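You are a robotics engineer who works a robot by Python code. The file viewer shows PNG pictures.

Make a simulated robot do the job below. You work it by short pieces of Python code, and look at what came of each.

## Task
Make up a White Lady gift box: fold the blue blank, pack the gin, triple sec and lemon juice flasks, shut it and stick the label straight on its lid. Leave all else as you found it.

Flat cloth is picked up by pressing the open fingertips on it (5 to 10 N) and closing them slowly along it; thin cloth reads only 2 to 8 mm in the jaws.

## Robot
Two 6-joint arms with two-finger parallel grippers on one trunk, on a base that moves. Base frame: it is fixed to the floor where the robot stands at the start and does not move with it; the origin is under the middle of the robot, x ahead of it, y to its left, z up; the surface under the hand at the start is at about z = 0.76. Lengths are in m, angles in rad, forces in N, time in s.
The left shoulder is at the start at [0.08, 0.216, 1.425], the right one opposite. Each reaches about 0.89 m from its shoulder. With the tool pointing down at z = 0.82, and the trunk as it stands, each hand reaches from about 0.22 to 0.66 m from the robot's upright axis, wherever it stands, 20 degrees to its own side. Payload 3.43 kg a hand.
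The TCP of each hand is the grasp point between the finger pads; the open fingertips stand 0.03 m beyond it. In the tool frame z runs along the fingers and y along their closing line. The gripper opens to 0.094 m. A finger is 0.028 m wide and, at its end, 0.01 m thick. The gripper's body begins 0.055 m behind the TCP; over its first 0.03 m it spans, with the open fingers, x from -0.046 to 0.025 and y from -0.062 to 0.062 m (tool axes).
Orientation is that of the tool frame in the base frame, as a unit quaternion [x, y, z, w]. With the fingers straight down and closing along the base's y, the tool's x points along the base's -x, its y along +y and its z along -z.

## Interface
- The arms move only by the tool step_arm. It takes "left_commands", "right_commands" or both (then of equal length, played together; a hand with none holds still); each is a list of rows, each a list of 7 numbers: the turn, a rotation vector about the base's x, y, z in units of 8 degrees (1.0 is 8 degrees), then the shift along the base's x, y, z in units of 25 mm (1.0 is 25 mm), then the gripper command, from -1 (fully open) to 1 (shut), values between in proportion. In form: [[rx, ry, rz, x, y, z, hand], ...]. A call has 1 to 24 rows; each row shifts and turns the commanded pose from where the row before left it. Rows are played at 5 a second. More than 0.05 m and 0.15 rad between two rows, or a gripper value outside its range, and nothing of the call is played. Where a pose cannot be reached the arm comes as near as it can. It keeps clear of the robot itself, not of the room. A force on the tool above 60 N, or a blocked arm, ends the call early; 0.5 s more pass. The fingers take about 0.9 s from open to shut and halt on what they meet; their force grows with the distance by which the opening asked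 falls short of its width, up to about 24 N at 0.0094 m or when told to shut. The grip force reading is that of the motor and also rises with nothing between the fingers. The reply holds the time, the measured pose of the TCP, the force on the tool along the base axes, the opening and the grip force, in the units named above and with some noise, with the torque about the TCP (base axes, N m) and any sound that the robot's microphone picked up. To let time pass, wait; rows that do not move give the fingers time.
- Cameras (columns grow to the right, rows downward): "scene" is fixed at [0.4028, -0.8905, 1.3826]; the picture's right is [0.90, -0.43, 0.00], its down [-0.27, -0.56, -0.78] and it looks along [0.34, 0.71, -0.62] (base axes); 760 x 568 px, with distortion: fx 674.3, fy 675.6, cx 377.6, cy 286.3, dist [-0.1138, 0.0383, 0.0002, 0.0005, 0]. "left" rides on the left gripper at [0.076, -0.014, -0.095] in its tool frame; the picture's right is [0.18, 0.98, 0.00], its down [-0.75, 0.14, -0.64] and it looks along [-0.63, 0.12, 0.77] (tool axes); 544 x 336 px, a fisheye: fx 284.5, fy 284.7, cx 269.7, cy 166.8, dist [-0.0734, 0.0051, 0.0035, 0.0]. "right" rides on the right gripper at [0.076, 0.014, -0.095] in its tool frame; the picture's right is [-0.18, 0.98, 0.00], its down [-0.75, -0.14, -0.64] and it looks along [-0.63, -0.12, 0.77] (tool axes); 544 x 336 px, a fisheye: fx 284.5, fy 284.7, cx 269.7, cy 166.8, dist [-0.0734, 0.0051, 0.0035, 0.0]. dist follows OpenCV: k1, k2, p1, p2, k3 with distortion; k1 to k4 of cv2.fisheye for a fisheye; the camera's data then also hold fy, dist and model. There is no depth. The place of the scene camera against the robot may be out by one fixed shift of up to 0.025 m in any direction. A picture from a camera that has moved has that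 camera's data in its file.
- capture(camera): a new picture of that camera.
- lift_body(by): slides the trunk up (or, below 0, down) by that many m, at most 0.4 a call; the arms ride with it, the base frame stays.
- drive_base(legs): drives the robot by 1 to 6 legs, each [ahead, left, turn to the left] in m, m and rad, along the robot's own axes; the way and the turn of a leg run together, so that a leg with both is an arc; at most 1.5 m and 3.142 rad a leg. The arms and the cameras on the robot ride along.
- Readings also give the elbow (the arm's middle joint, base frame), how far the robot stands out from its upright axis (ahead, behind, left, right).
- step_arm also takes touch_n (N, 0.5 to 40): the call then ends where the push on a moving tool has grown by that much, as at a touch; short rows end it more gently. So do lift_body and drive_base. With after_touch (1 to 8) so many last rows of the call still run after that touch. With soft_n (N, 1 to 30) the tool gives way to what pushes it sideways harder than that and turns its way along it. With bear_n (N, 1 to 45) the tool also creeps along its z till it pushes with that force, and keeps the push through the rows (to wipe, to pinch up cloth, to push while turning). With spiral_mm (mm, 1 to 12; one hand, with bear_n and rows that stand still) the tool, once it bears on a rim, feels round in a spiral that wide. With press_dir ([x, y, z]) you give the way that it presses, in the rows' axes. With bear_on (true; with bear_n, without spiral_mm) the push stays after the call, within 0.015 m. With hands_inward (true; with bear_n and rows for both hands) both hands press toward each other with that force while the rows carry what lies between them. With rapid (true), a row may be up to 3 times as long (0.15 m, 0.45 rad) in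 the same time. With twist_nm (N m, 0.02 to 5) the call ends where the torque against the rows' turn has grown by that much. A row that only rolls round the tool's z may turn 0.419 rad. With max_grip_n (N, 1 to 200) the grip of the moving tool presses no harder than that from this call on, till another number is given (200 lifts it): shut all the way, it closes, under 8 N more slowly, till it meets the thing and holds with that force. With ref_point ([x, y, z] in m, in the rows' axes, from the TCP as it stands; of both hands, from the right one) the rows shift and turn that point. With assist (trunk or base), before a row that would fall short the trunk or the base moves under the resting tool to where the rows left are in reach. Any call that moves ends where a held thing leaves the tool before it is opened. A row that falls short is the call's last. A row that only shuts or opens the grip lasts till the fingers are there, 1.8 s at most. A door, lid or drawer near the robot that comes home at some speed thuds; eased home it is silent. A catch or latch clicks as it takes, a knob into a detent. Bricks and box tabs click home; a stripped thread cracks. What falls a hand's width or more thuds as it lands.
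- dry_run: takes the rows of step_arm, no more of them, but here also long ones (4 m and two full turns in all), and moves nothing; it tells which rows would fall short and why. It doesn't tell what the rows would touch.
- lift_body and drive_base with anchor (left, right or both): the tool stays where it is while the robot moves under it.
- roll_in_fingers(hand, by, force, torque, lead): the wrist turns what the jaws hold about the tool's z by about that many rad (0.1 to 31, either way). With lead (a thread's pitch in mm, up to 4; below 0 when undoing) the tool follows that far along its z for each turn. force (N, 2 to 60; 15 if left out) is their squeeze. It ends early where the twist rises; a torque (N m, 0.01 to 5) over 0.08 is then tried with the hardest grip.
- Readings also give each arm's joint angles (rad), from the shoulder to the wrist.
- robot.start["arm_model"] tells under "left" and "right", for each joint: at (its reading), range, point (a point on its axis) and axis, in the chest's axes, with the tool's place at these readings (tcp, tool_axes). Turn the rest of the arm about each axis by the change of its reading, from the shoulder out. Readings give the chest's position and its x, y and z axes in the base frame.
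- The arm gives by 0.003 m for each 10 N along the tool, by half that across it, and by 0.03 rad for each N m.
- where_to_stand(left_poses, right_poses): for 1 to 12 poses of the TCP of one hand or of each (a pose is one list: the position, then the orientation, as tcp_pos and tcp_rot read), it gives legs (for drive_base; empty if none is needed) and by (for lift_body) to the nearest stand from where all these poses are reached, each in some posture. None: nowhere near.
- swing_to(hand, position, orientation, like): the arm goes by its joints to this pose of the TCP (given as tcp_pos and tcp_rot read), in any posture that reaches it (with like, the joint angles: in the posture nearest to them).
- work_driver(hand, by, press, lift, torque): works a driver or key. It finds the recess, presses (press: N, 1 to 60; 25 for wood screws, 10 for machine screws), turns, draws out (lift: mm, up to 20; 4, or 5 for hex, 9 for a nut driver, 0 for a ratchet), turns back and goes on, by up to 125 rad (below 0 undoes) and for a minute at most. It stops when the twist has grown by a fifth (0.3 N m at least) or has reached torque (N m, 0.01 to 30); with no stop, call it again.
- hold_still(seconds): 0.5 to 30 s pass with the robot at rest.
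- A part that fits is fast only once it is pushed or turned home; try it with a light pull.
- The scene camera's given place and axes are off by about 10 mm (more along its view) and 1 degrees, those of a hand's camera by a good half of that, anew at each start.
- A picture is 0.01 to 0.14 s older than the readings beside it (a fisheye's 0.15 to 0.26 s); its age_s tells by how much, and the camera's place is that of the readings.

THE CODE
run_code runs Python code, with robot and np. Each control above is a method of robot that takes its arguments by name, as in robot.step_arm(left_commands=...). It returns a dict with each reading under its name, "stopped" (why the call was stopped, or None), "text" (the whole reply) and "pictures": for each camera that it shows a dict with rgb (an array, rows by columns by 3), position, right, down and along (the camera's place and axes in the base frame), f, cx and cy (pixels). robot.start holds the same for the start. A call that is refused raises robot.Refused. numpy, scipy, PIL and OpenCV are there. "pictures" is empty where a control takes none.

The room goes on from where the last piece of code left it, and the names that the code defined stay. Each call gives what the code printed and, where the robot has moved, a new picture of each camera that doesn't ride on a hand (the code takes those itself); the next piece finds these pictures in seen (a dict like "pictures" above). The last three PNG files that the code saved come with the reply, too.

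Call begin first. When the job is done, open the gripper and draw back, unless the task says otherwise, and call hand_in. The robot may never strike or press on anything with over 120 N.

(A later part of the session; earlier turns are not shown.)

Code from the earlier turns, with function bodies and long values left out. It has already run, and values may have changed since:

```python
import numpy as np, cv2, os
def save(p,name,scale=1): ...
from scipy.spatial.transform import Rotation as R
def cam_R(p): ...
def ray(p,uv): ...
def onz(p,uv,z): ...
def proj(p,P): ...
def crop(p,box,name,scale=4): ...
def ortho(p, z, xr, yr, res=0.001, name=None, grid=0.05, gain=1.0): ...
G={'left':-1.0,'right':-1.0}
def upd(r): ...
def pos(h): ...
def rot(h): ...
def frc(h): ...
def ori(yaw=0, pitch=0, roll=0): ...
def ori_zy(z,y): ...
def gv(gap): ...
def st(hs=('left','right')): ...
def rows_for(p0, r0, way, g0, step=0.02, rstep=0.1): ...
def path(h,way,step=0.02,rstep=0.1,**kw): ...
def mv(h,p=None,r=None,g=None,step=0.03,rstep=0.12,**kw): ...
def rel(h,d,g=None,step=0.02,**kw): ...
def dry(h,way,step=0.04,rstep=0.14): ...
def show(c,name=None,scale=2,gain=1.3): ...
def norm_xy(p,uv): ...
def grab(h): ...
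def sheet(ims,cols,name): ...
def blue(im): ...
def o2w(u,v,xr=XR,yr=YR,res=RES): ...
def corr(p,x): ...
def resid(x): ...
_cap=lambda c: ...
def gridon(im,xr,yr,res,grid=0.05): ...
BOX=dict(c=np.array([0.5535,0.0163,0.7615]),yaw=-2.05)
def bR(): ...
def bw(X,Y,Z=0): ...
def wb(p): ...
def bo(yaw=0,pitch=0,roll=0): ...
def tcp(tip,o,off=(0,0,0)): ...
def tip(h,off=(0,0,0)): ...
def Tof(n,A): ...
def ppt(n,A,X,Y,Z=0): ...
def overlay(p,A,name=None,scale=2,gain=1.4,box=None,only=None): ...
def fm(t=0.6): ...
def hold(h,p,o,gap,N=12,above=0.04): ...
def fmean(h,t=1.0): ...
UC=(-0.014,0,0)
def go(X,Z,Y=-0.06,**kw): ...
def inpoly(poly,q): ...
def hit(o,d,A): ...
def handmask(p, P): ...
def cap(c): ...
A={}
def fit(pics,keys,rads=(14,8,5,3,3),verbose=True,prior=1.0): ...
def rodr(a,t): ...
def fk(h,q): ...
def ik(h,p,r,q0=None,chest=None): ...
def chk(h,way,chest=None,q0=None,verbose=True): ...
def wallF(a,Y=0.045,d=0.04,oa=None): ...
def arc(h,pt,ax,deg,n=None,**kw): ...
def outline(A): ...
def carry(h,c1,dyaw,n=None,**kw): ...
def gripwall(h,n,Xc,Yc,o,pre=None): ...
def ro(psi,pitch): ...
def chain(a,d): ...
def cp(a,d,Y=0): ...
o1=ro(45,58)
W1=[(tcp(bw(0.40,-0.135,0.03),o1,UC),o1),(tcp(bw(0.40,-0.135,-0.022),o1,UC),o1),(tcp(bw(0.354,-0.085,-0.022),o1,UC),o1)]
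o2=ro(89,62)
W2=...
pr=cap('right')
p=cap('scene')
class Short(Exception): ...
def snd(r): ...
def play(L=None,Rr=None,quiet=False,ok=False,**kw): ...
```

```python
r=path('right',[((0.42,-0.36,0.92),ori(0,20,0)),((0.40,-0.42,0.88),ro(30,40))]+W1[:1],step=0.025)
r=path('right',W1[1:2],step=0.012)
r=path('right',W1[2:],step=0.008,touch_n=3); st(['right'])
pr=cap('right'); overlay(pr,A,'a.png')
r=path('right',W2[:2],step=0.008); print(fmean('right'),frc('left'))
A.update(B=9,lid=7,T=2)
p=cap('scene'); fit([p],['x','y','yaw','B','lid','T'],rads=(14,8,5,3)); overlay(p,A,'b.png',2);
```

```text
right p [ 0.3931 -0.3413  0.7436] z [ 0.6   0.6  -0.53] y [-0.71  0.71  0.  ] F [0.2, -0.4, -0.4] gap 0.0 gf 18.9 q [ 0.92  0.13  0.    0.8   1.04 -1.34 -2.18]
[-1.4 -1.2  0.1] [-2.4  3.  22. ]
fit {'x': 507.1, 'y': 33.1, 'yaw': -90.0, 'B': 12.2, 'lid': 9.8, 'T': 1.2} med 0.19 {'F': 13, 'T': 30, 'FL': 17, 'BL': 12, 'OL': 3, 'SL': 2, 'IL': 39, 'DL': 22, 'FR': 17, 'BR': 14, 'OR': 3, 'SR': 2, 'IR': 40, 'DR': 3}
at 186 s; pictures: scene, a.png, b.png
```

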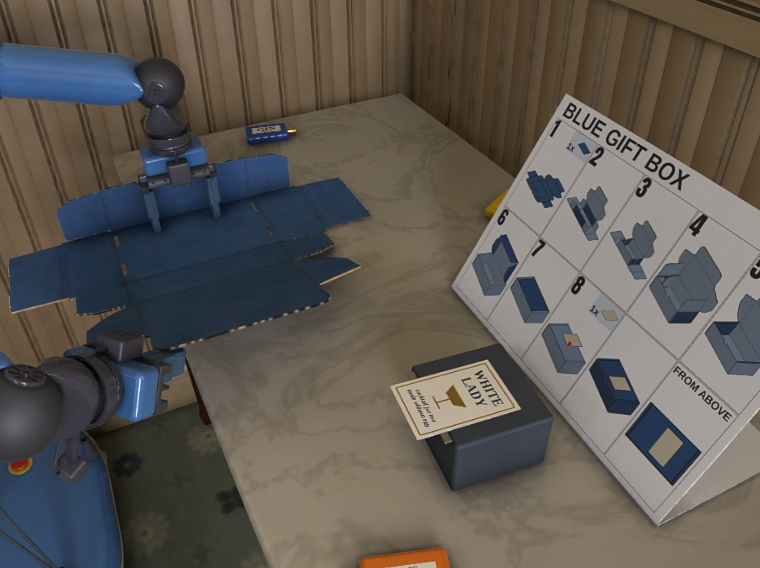

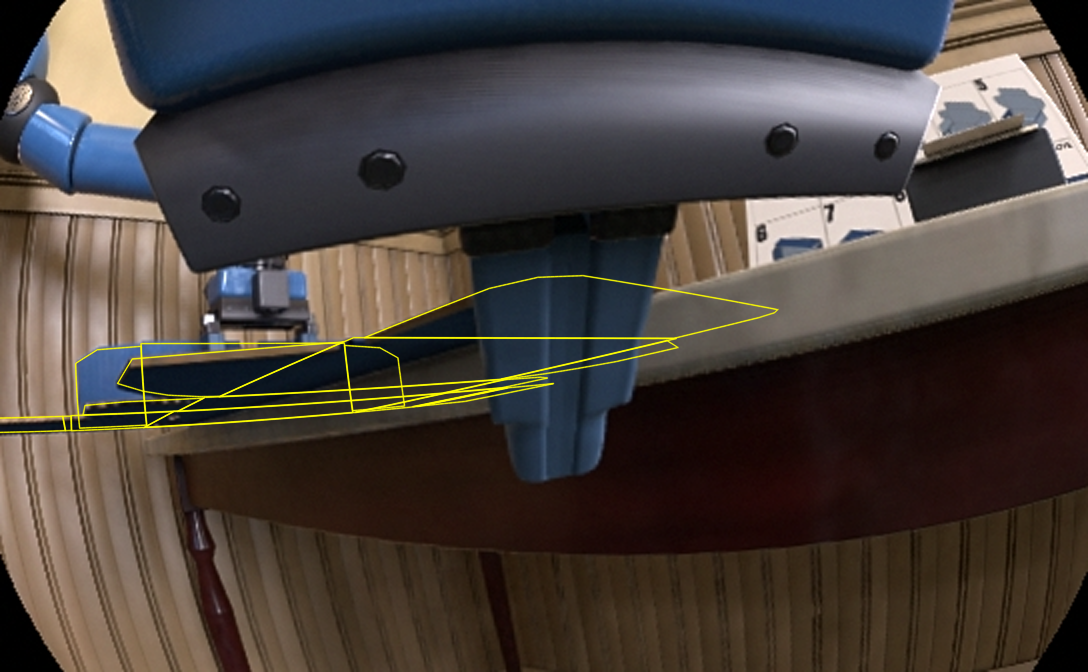

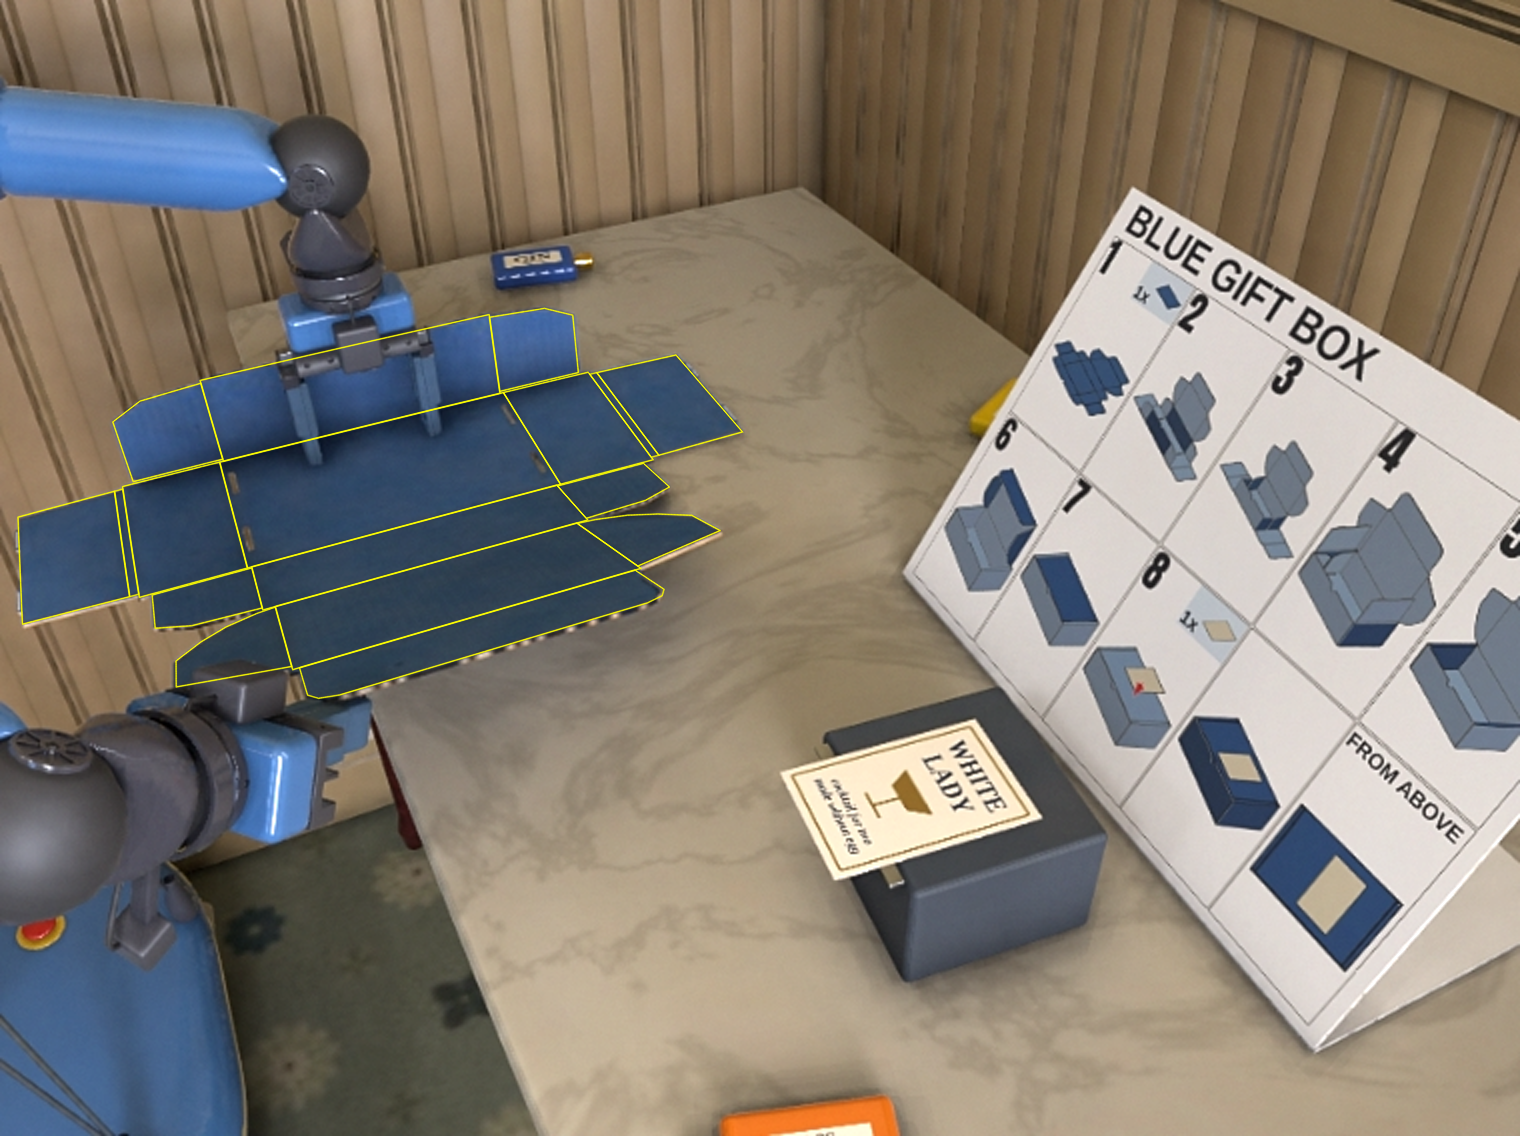

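```python
o2=ro(84,60)
way=[(tcp(cp(15,0.27,-0.045),ro(62,60),UC),ro(62,60)),(tcp(cp(24,0.27,-0.01),o2,UC),o2)]+[(tcp(cp(a,d),o2,UC),o2) for a,d in [(32,.27),(40,.265),(50,.255),(58,.24)]]
print(chk('right',way,verbose=False))
r=path('right',way,step=0.01,rstep=0.06); print(fmean('right'),frc('left'))
A.update(B=58,lid=24,T=2)
p=cap('scene'); pr=cap('right'); fit([p,pr],['x','y','yaw','B','lid','T'],rads=(14,8,5,3)); overlay(p,A,'b.png',2); overlay(pr,A,'a.png');
```

```text
0.00017468970991691291
[ 0.  -1.2  1.1] [ 1.2  2.1 21.2]
fit {'x': 513.2, 'y': 35.7, 'yaw': -85.5, 'B': 45.5, 'lid': 40.4, 'T': 3.0} med 0.23 {'base': 34, 'B': 34, 'T': 20, 'BL': 13, 'OL': 11, 'SL': 1, 'IL': 36, 'DL': 37, 'FR': 8, 'BR': 10, 'OR': 13, 'SR': 2, 'IR': 39, 'lid': 3, 'DR': 8}
at 195 s; pictures: scene, b.png, a.png
```

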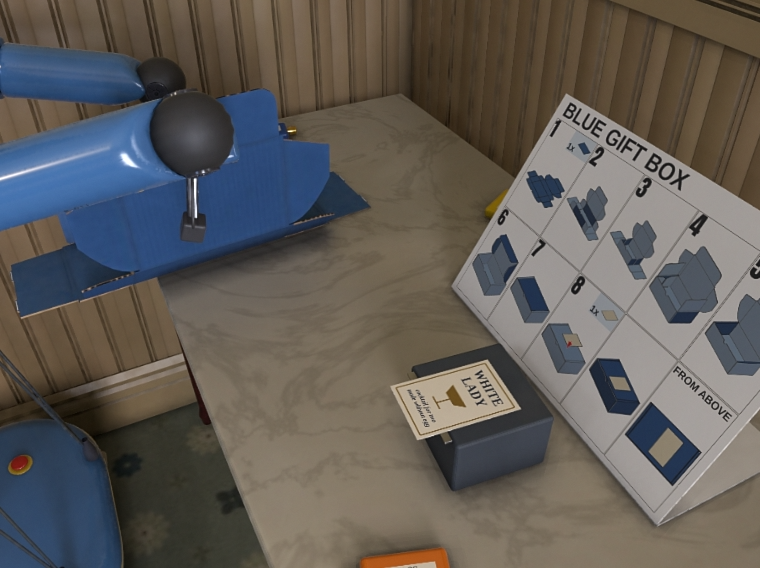

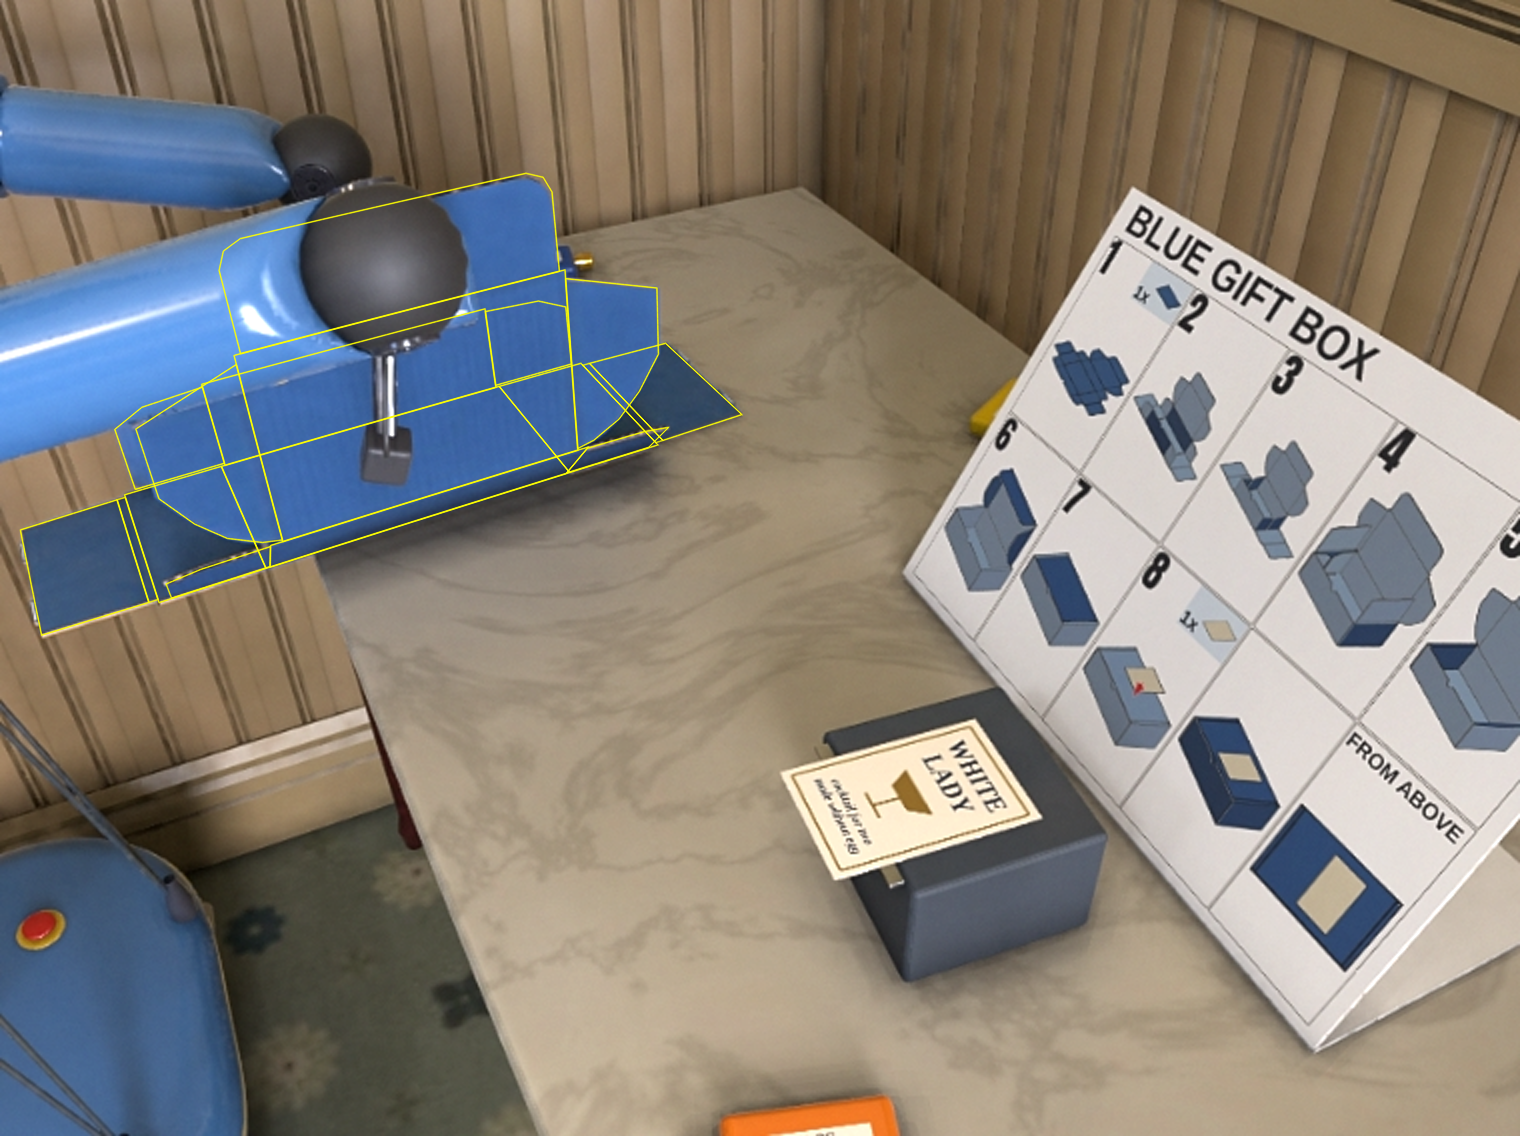

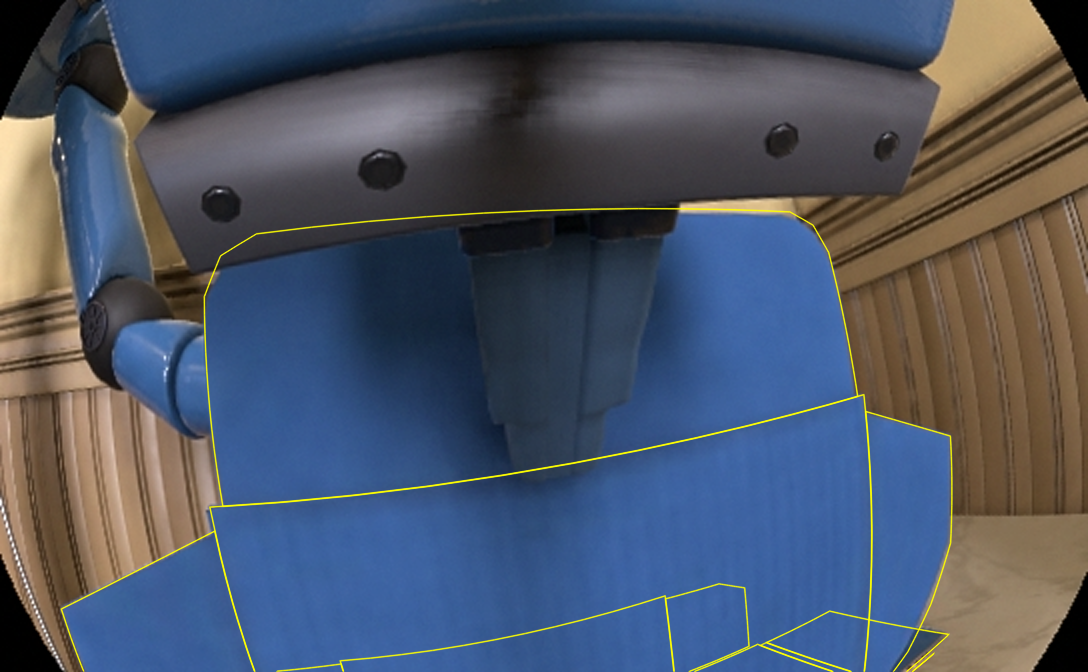

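```python
print(np.round(wb(tip('right',UC)),4), np.round(wb(ppt('T',A,0.3025,0)),4))
def cq(B,l,d,Y=0.0):
    AA={'B':B,'lid':l,'T':0}; return ppt('B' if d<0.0775 else 'lid',AA,0.077+d,Y,-0.0035)
o2=ro(88,60)
way=[(tcp(cq(B,l,d),o2,UC),o2) for B,l,d in [(54,35,.243),(66,30,.243),(79,28,.243)]]
print(chk('right',way,verbose=False))
r=path('right',way,step=0.008,rstep=0.06); print(fmean('right'),frc('left'))
A.update(B=75,lid=33,T=2)
p=cap('scene'); pr=cap('right'); fit([p,pr],['x','y','yaw','B','lid','T'],rads=(14,8,5,3)); overlay(p,A,'b.png',2); overlay(pr,A,'a.png');
```

```text
[ 0.1425 -0.0161  0.2255] [ 0.1417 -0.      0.2029]
0.00018270315512878885
[-0.8 -1.2  0.5] [ 1.   1.9 22.2]
fit {'x': 513.0, 'y': 35.6, 'yaw': -85.7, 'B': 71.2, 'lid': 38.2, 'T': 3.3} med 0.27 {'base': 34, 'B': 33, 'OL': 11, 'SL': 1, 'IL': 35, 'DL': 39, 'FR': 10, 'OR': 14, 'SR': 2, 'IR': 39, 'DR': 11, 'lid': 4, 'T': 20}
at 199 s; pictures: scene, b.png, a.png
```

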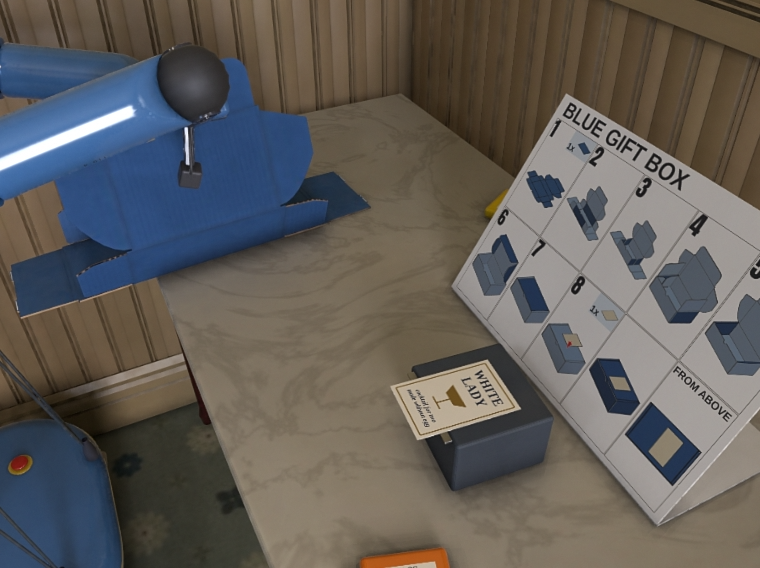

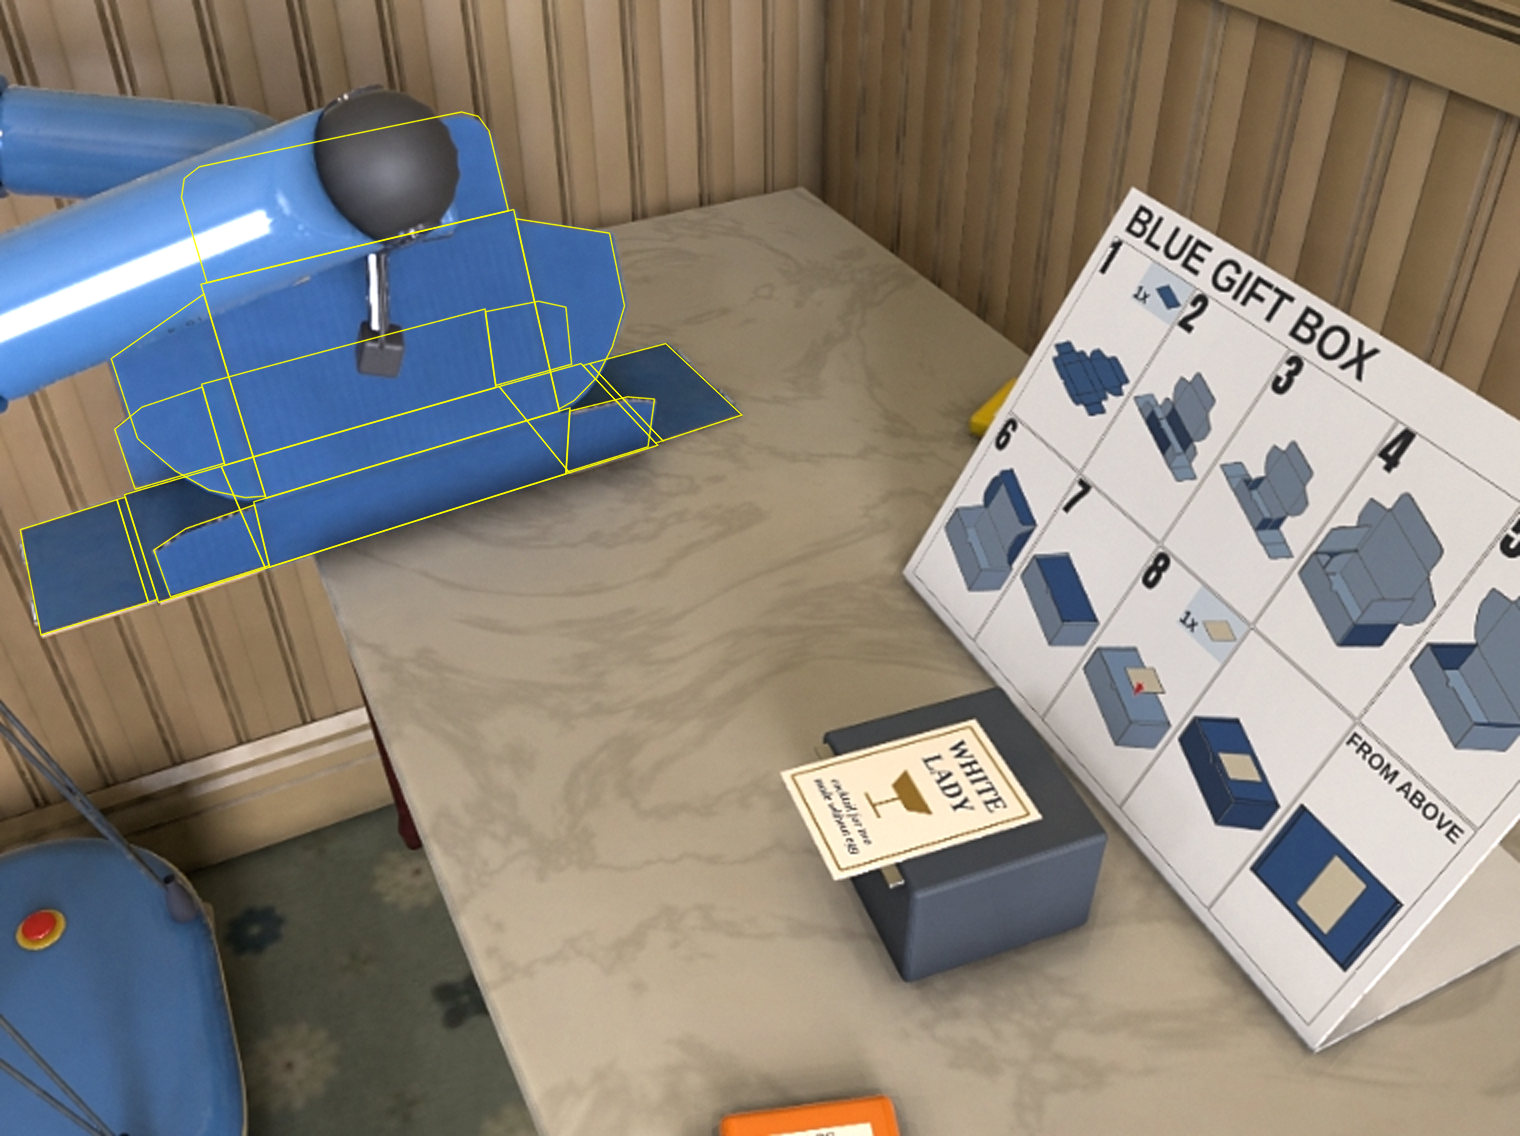

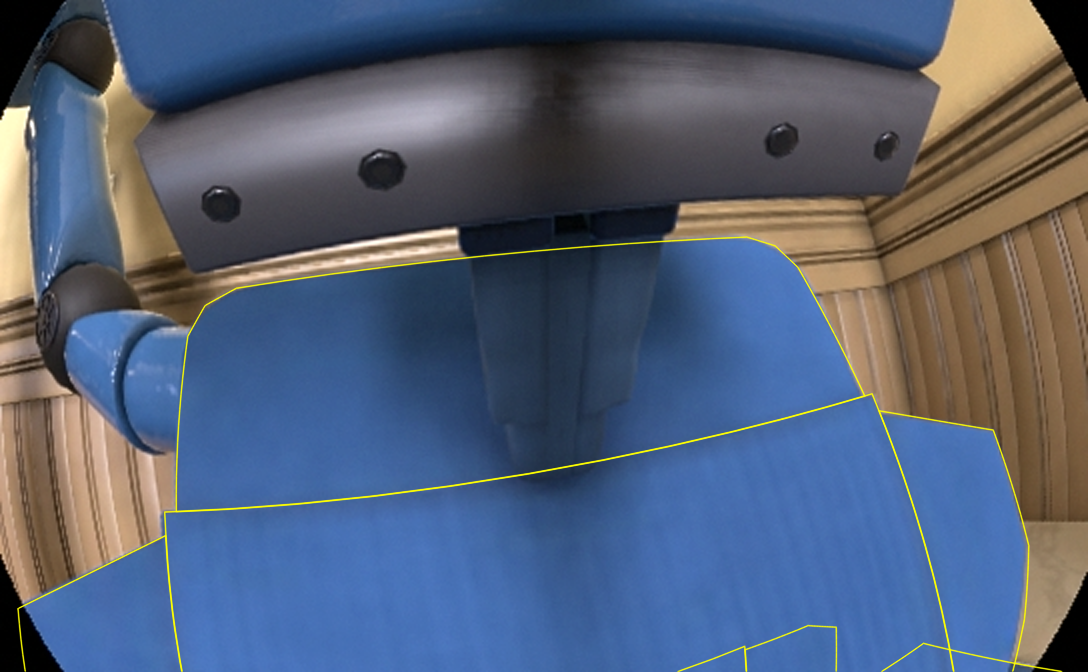

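```python
way=[(tcp(cq(B,l,d),o2,UC),o2) for B,l,d in [(60,28,.243),(48,20,.243),(38,12,.245),(30,5,.25)]]
print(chk('right',way,verbose=False))
r=path('right',way,step=0.01,rstep=0.06); print(fmean('right'),frc('left'))
A.update(B=35,lid=12,T=0)
p=cap('scene'); pr=cap('right'); fit([p,pr],['x','y','yaw','B','lid','T'],rads=(25,14,8,5,3)); overlay(p,A,'b.png',2); overlay(pr,A,'a.png');
```

```text
0.00010166849291864137
[-0.2 -0.6  0.7] [ 1.4  0.9 21.2]
fit {'x': 512.6, 'y': 39.6, 'yaw': -85.9, 'B': 39.3, 'lid': 19.2, 'T': -94.3} med 0.59 {'F': 10, 'FL': 9, 'IL': 48, 'DL': 29, 'BR': 18, 'OR': 20, 'SR': 3, 'IR': 62, 'base': 34, 'B': 33, 'lid': 2, 'T': 4, 'BL': 13, 'OL': 11, 'SL': 1, 'DR': 26}
at 206 s; pictures: scene, b.png, a.png
```

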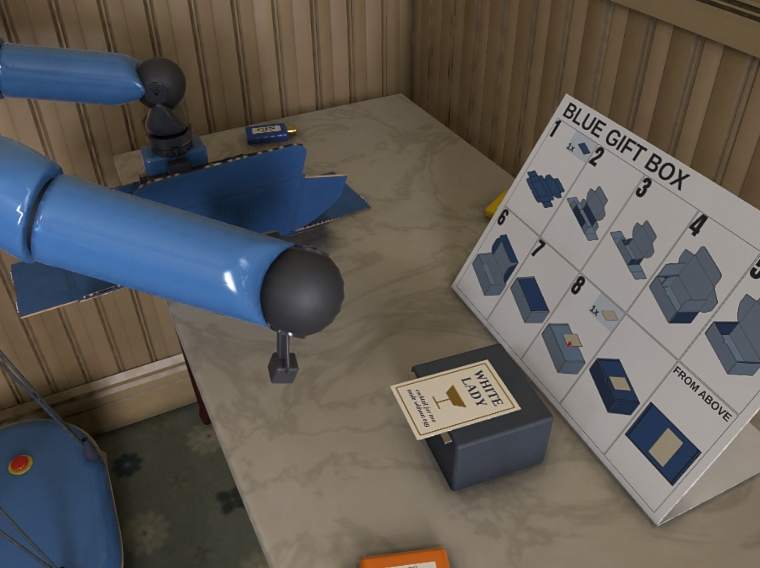

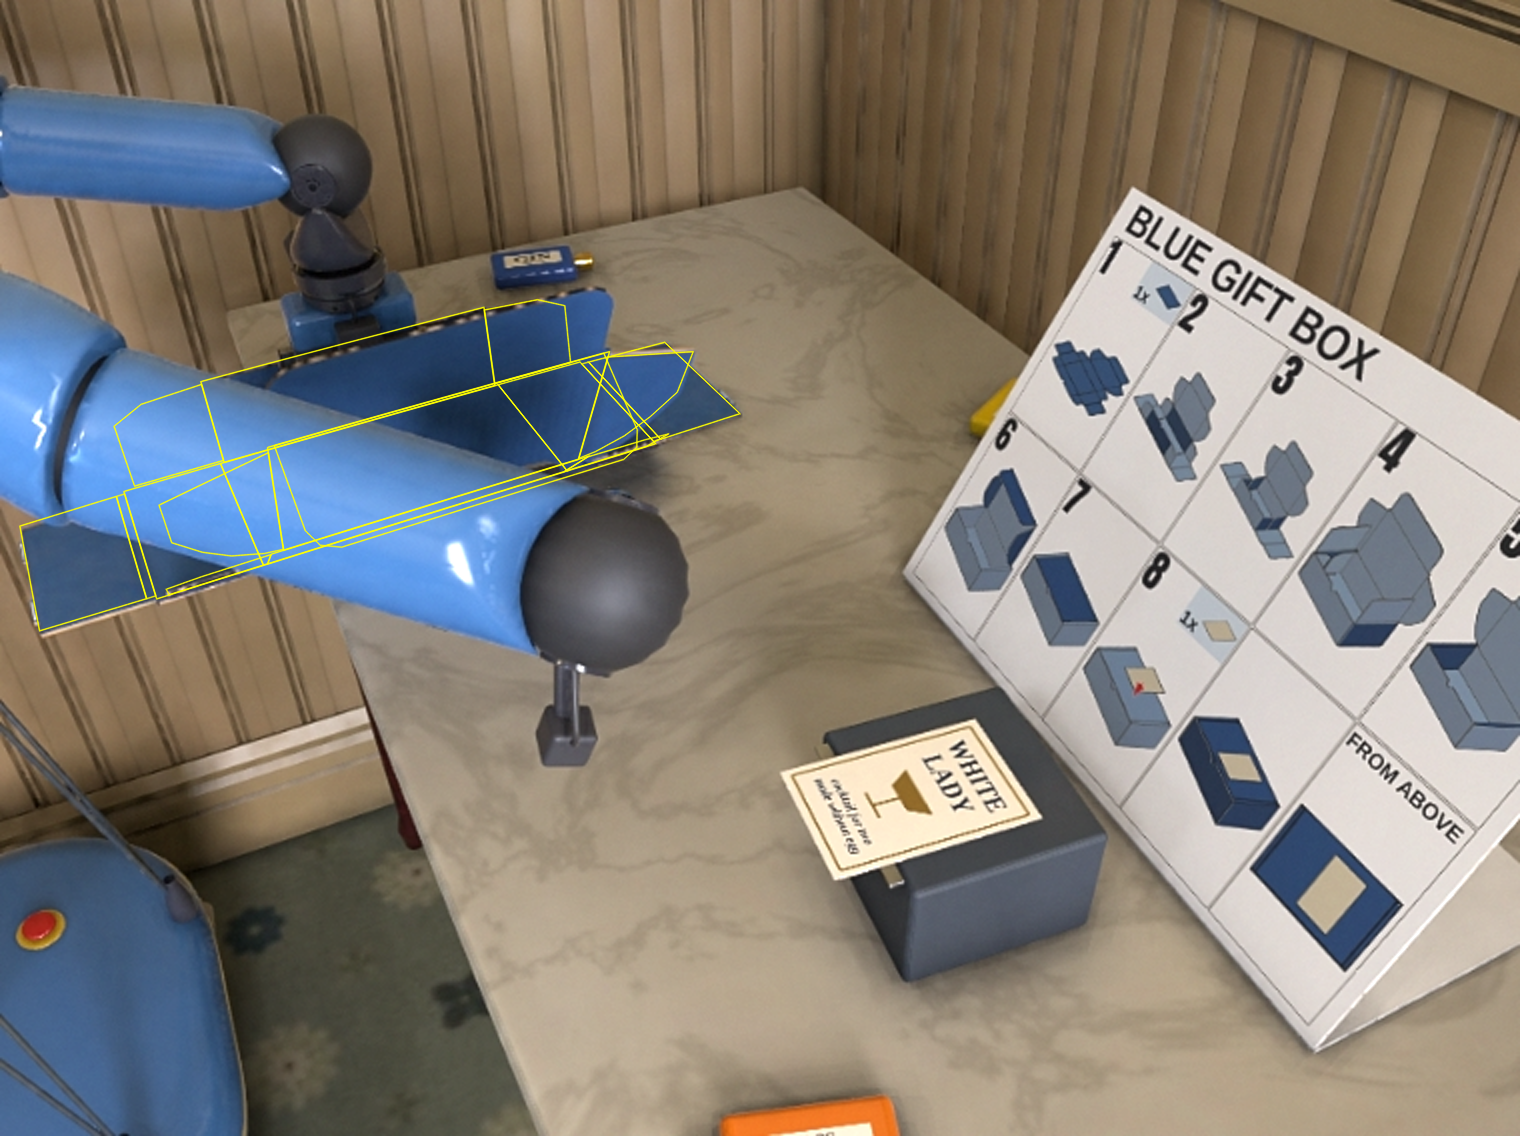

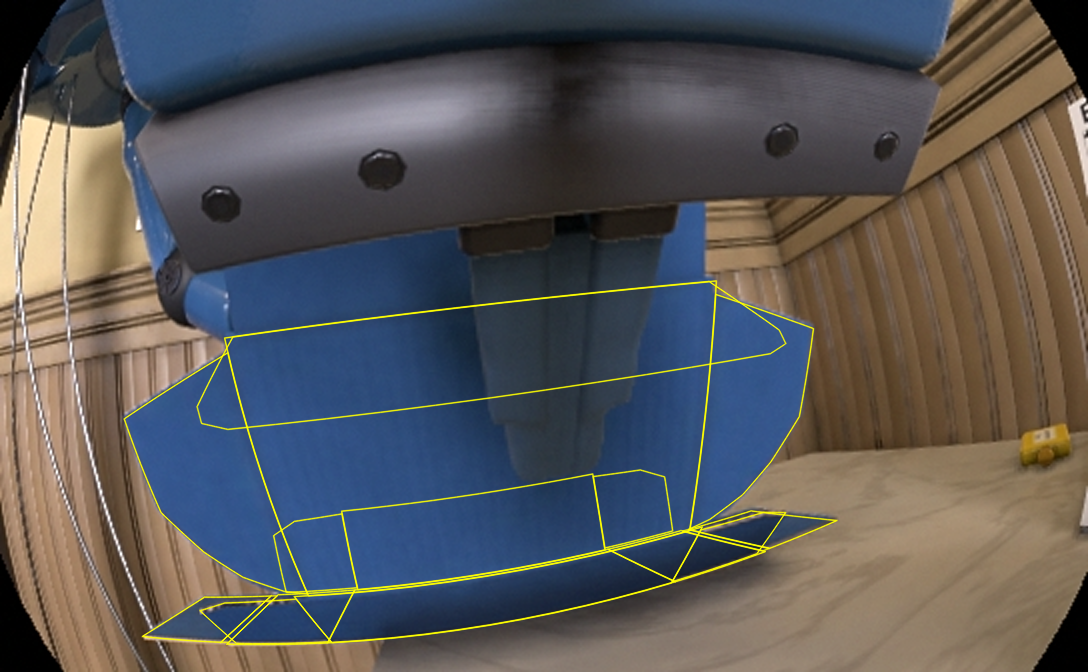

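```python
A['T']=0; BOX['c'][1]=0.036
o2=ro(92,60)
way=[(tcp(cq(39,19,0.105)-bR().apply([-0.04,0,0]),o2,UC),o2)]
print(chk('right',way,verbose=False)); r=path('right',way,step=0.015)
way=[(tcp(cq(B,l,d),o2,UC),o2) for B,l,d in [(39,19,.105),(50,22,.105),(62,26,.105),(75,26,.105),(90,22,.105)]]
print(chk('right',way,verbose=False))
r=path('right',way,step=0.006,rstep=0.06); print(fmean('right'),frc('left'))
A.update(B=90,lid=22,T=0)
p=cap('scene'); pr=cap('right'); fit([p,pr],['x','y','yaw','B','lid'],rads=(14,8,5,3)); overlay(p,A,'b.png',2);
r=rel('right',bR().apply([0.07,0,-0.005]),step=0.008)
A.update(B=56,lid=19,T=0)
p=cap('scene'); pr=cap('right'); fit([p,pr],['x','y','yaw','B','lid'],rads=(14,8,5,3)); overlay(pr,A,'a.png',2);
```

```text
0.01613164902116707
  >> right hand out of reach, approached as far as the arm can: row 8 (row 8: the arm is stretched; short by 0.01 m and 0.0 rad)
left p [0.5104 0.0818 0.7922] z [ 0. -0. -1.] y [ 1.   -0.01  0.  ] F [1.1, 2.5, 21.6] gap 0.0872 gf 0.0 q [-0.3   0.31  0.    1.06  0.   -1.38 -1.28]
right p [ 0.5283 -0.1995  0.8419] z [-0.03  0.87 -0.5 ] y [-1.   -0.03 -0.  ] F [-0.3, 0.2, 0.8] gap 0.0 gf 19.0 q [ 0.34  0.68  0.    0.22  0.94 -1.51 -2.32]
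Traceback (most recent call last):
  File "code29", line 5, in <module>
    print(chk('right',way,verbose=False)); r=path('right',way,step=0.015)
                                             ~~~~^^^^^^^^^^^^^^^^^^^^^^^^
  File "code3", line 57, in path
    return play(L=rows,**kw) if h=='left' else play(Rr=rows,**kw)
                                               ~~~~^^^^^^^^^^^^^^
  File "code24", line 19, in play
    if 'out of reach' in r['text'] and not ok: st(); raise Short('fell short')
                                                     ^^^^^^^^^^^^^^^^^^^^^^^^^
Short: fell short
at 208 s; pictures: scene
```

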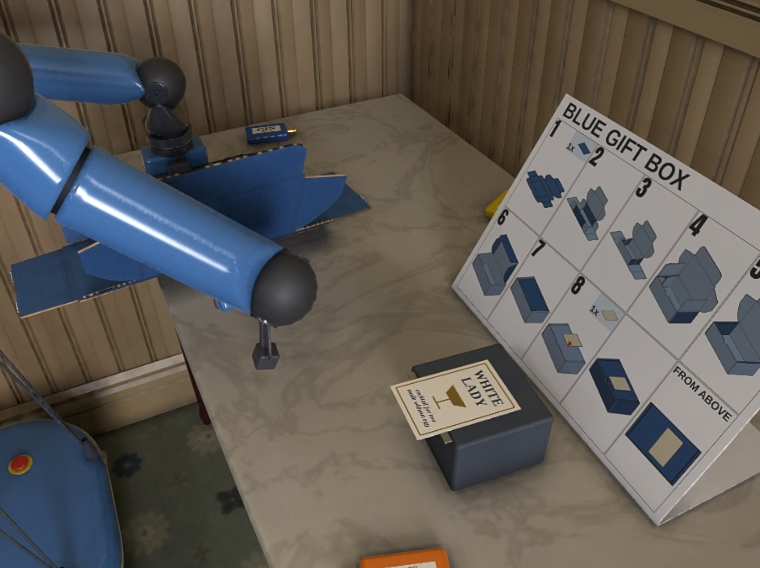

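```python
def cpath(h,way,tol=0.003,**kw):
    w2=[];p_,r_=pos(h),rot(h)
    for w in way:
        p_=p_ if w[0] is None else np.array(w[0],float); r_=r_ if w[1] is None else w[1]; w2.append((p_,r_))
    e=chk(h,[(pos(h),rot(h))]+w2,verbose=False)
    if e>tol:
        chk(h,w2); raise Short('ik %.3f'%e)
    return path(h,way,**kw)
o2=ro(80,60)
r=cpath('right',[(tcp(cq(39,19,0.105)-bR().apply([-0.03,0,0]),o2,UC),o2)],step=0.015,tol=0.01)
way=[(tcp(cq(B,l,d),o2,UC),o2) for B,l,d in [(39,19,.105),(50,22,.105),(62,26,.105),(75,26,.105),(90,22,.105)]]
r=cpath('right',way,step=0.006,rstep=0.06); print(fmean('right'),frc('left'))
A.update(B=90,lid=22,T=0)
p=cap('scene'); pr=cap('right'); fit([p,pr],['x','y','yaw','B','lid'],rads=(14,8,5,3)); overlay(p,A,'b.png',2);
r=rel('right',bR().apply([0.07,0,-0.005]),step=0.008)
A.update(B=56,lid=19,T=0)
p=cap('scene'); pr=cap('right'); fit([p,pr],['x','y','yaw','B','lid'],rads=(14,8,5,3)); overlay(pr,A,'a.png',2);
```

```text
[ 0.  -2.9 -1.2] [ 1.4  3.3 21.7]
fit {'x': 512.9, 'y': 35.9, 'yaw': -85.6, 'B': 87.8, 'lid': 26.8} med 0.39 {'base': 26, 'B': 26, 'lid': 2, 'T': 18, 'OL': 23, 'SL': 2, 'IL': 49, 'DL': 41, 'OR': 12, 'SR': 1, 'IR': 36, 'DR': 25, 'BL': 14, 'BR': 3}
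fit {'x': 512.3, 'y': 35.9, 'yaw': -85.7, 'B': 49.4, 'lid': 25.5} med 0.35 {'base': 28, 'F': 5, 'B': 26, 'lid': 1, 'T': 29, 'BL': 23, 'OL': 22, 'SL': 2, 'IL': 40, 'DL': 30, 'FR': 6, 'BR': 15, 'OR': 12, 'SR': 1, 'IR': 27, 'DR': 6}
at 218 s; pictures: scene, b.png, a.png
```

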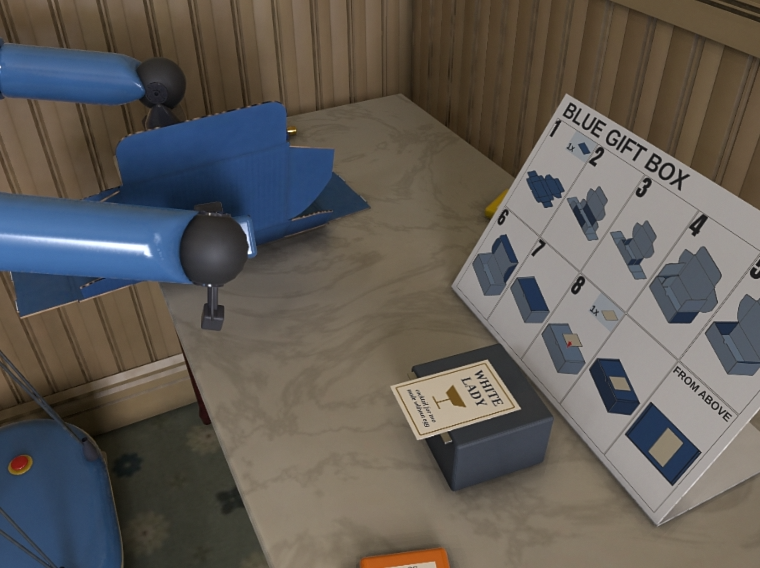

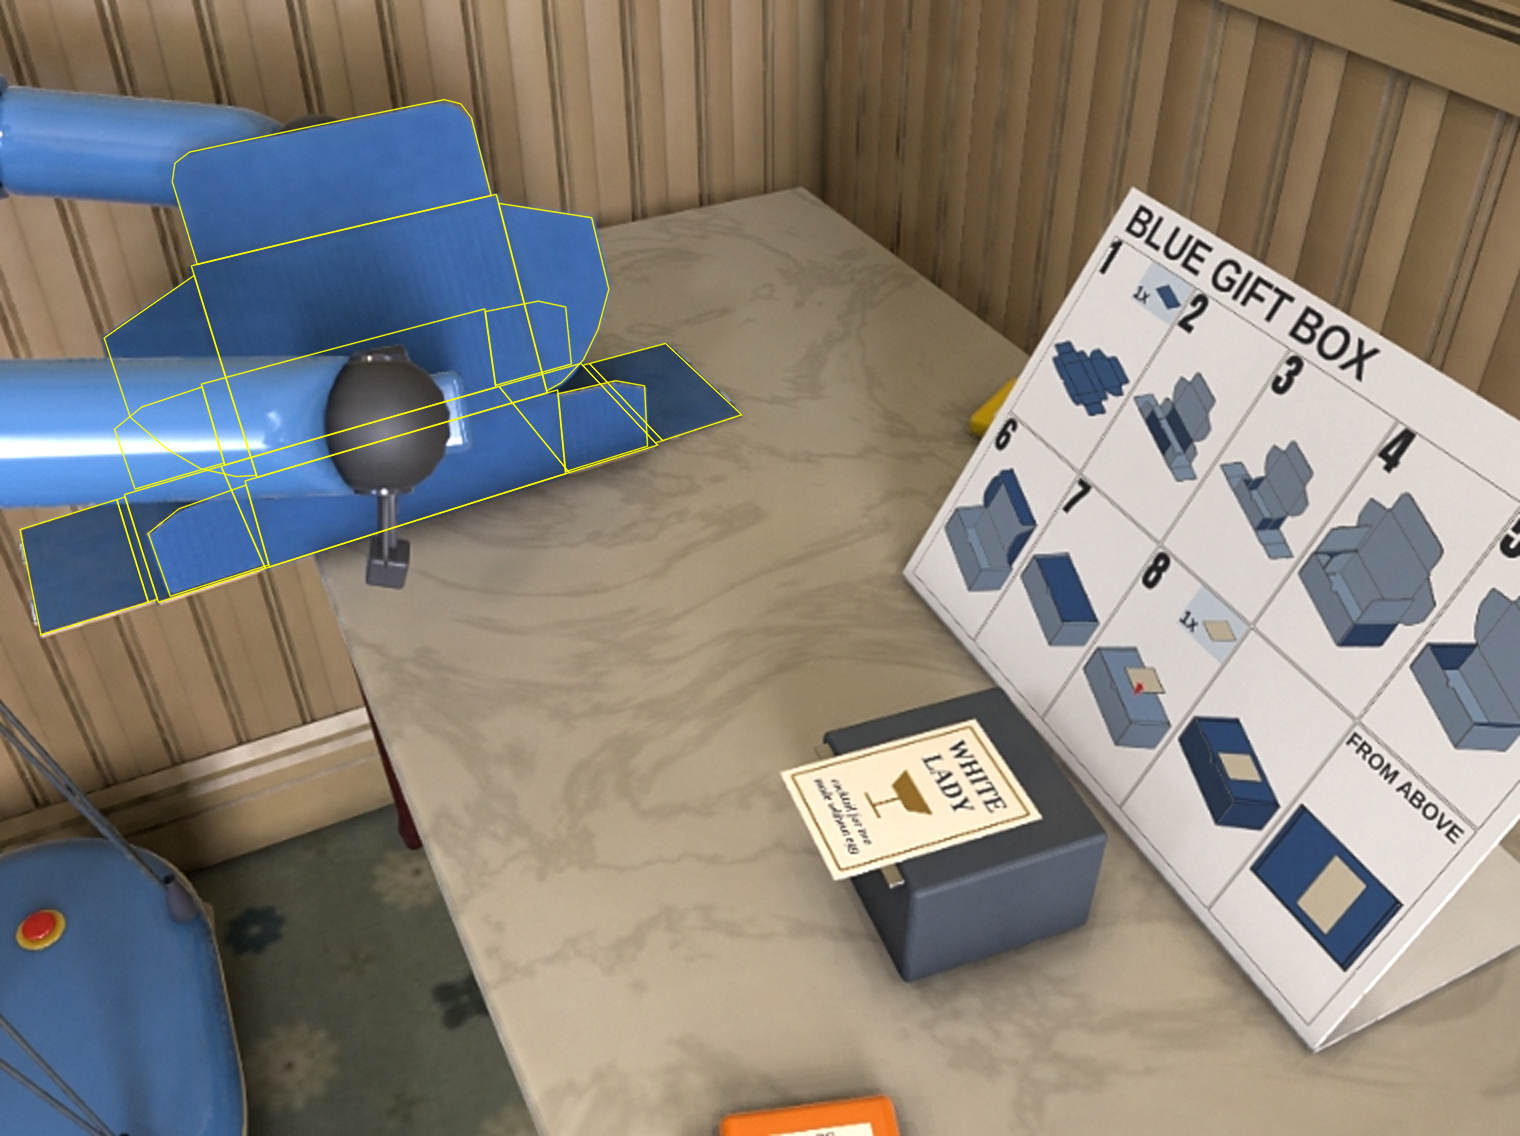

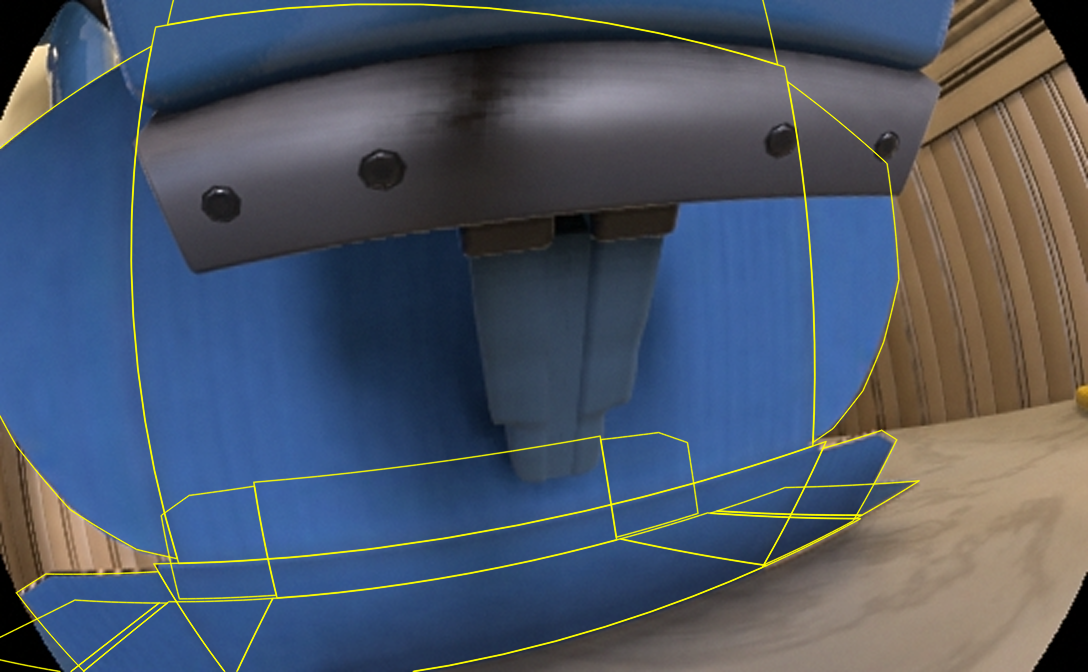

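```python
o2=ro(84,52)
r=cpath('right',[(tcp(cq(49,25,0.068)+bR().apply([0.03,0,0]),o2,UC),o2)],step=0.012)
way=[(tcp(cq(B,0,0.068),o2,UC),o2) for B in (49,60,70,80,90,100)]
r=cpath('right',way,step=0.006,rstep=0.06); print(fmean('right'),frc('left'))
for B in (110,118,125):
    r=cpath('right',[(tcp(cq(B,0,0.068),o2,UC),o2)],step=0.004); print(B,fmean('right'),frc('left'))
A.update(B=124,lid=-10,T=0)
p=cap('scene'); pr=cap('right'); fit([p,pr],['x','y','yaw','B','lid'],rads=(14,8,5,3)); overlay(p,A,'b.png',2); overlay(pr,A,'a.png',2);
```

```text
[-0.8 -3.8  1.9] [ 0.4  3.2 21.9]
110 [-3.3 -4.5  4.5] [ 1.   3.9 19.8]
118 [-3.  -3.4  5.4] [ 1.9  1.4 20.9]
125 [-1.9 -7.   2.4] [ 2.1  3.3 21.3]
fit {'x': 513.5, 'y': 35.5, 'yaw': -85.7, 'B': 123.6, 'lid': -19.1} med 0.41 {'base': 41, 'B': 40, 'lid': 2, 'T': 18, 'FL': 4, 'OL': 24, 'SL': 3, 'IL': 50, 'DL': 31, 'FR': 5, 'OR': 13, 'SR': 2, 'IR': 39, 'DR': 19, 'BL': 14, 'BR': 5}
at 230 s; pictures: scene, b.png, a.png
```

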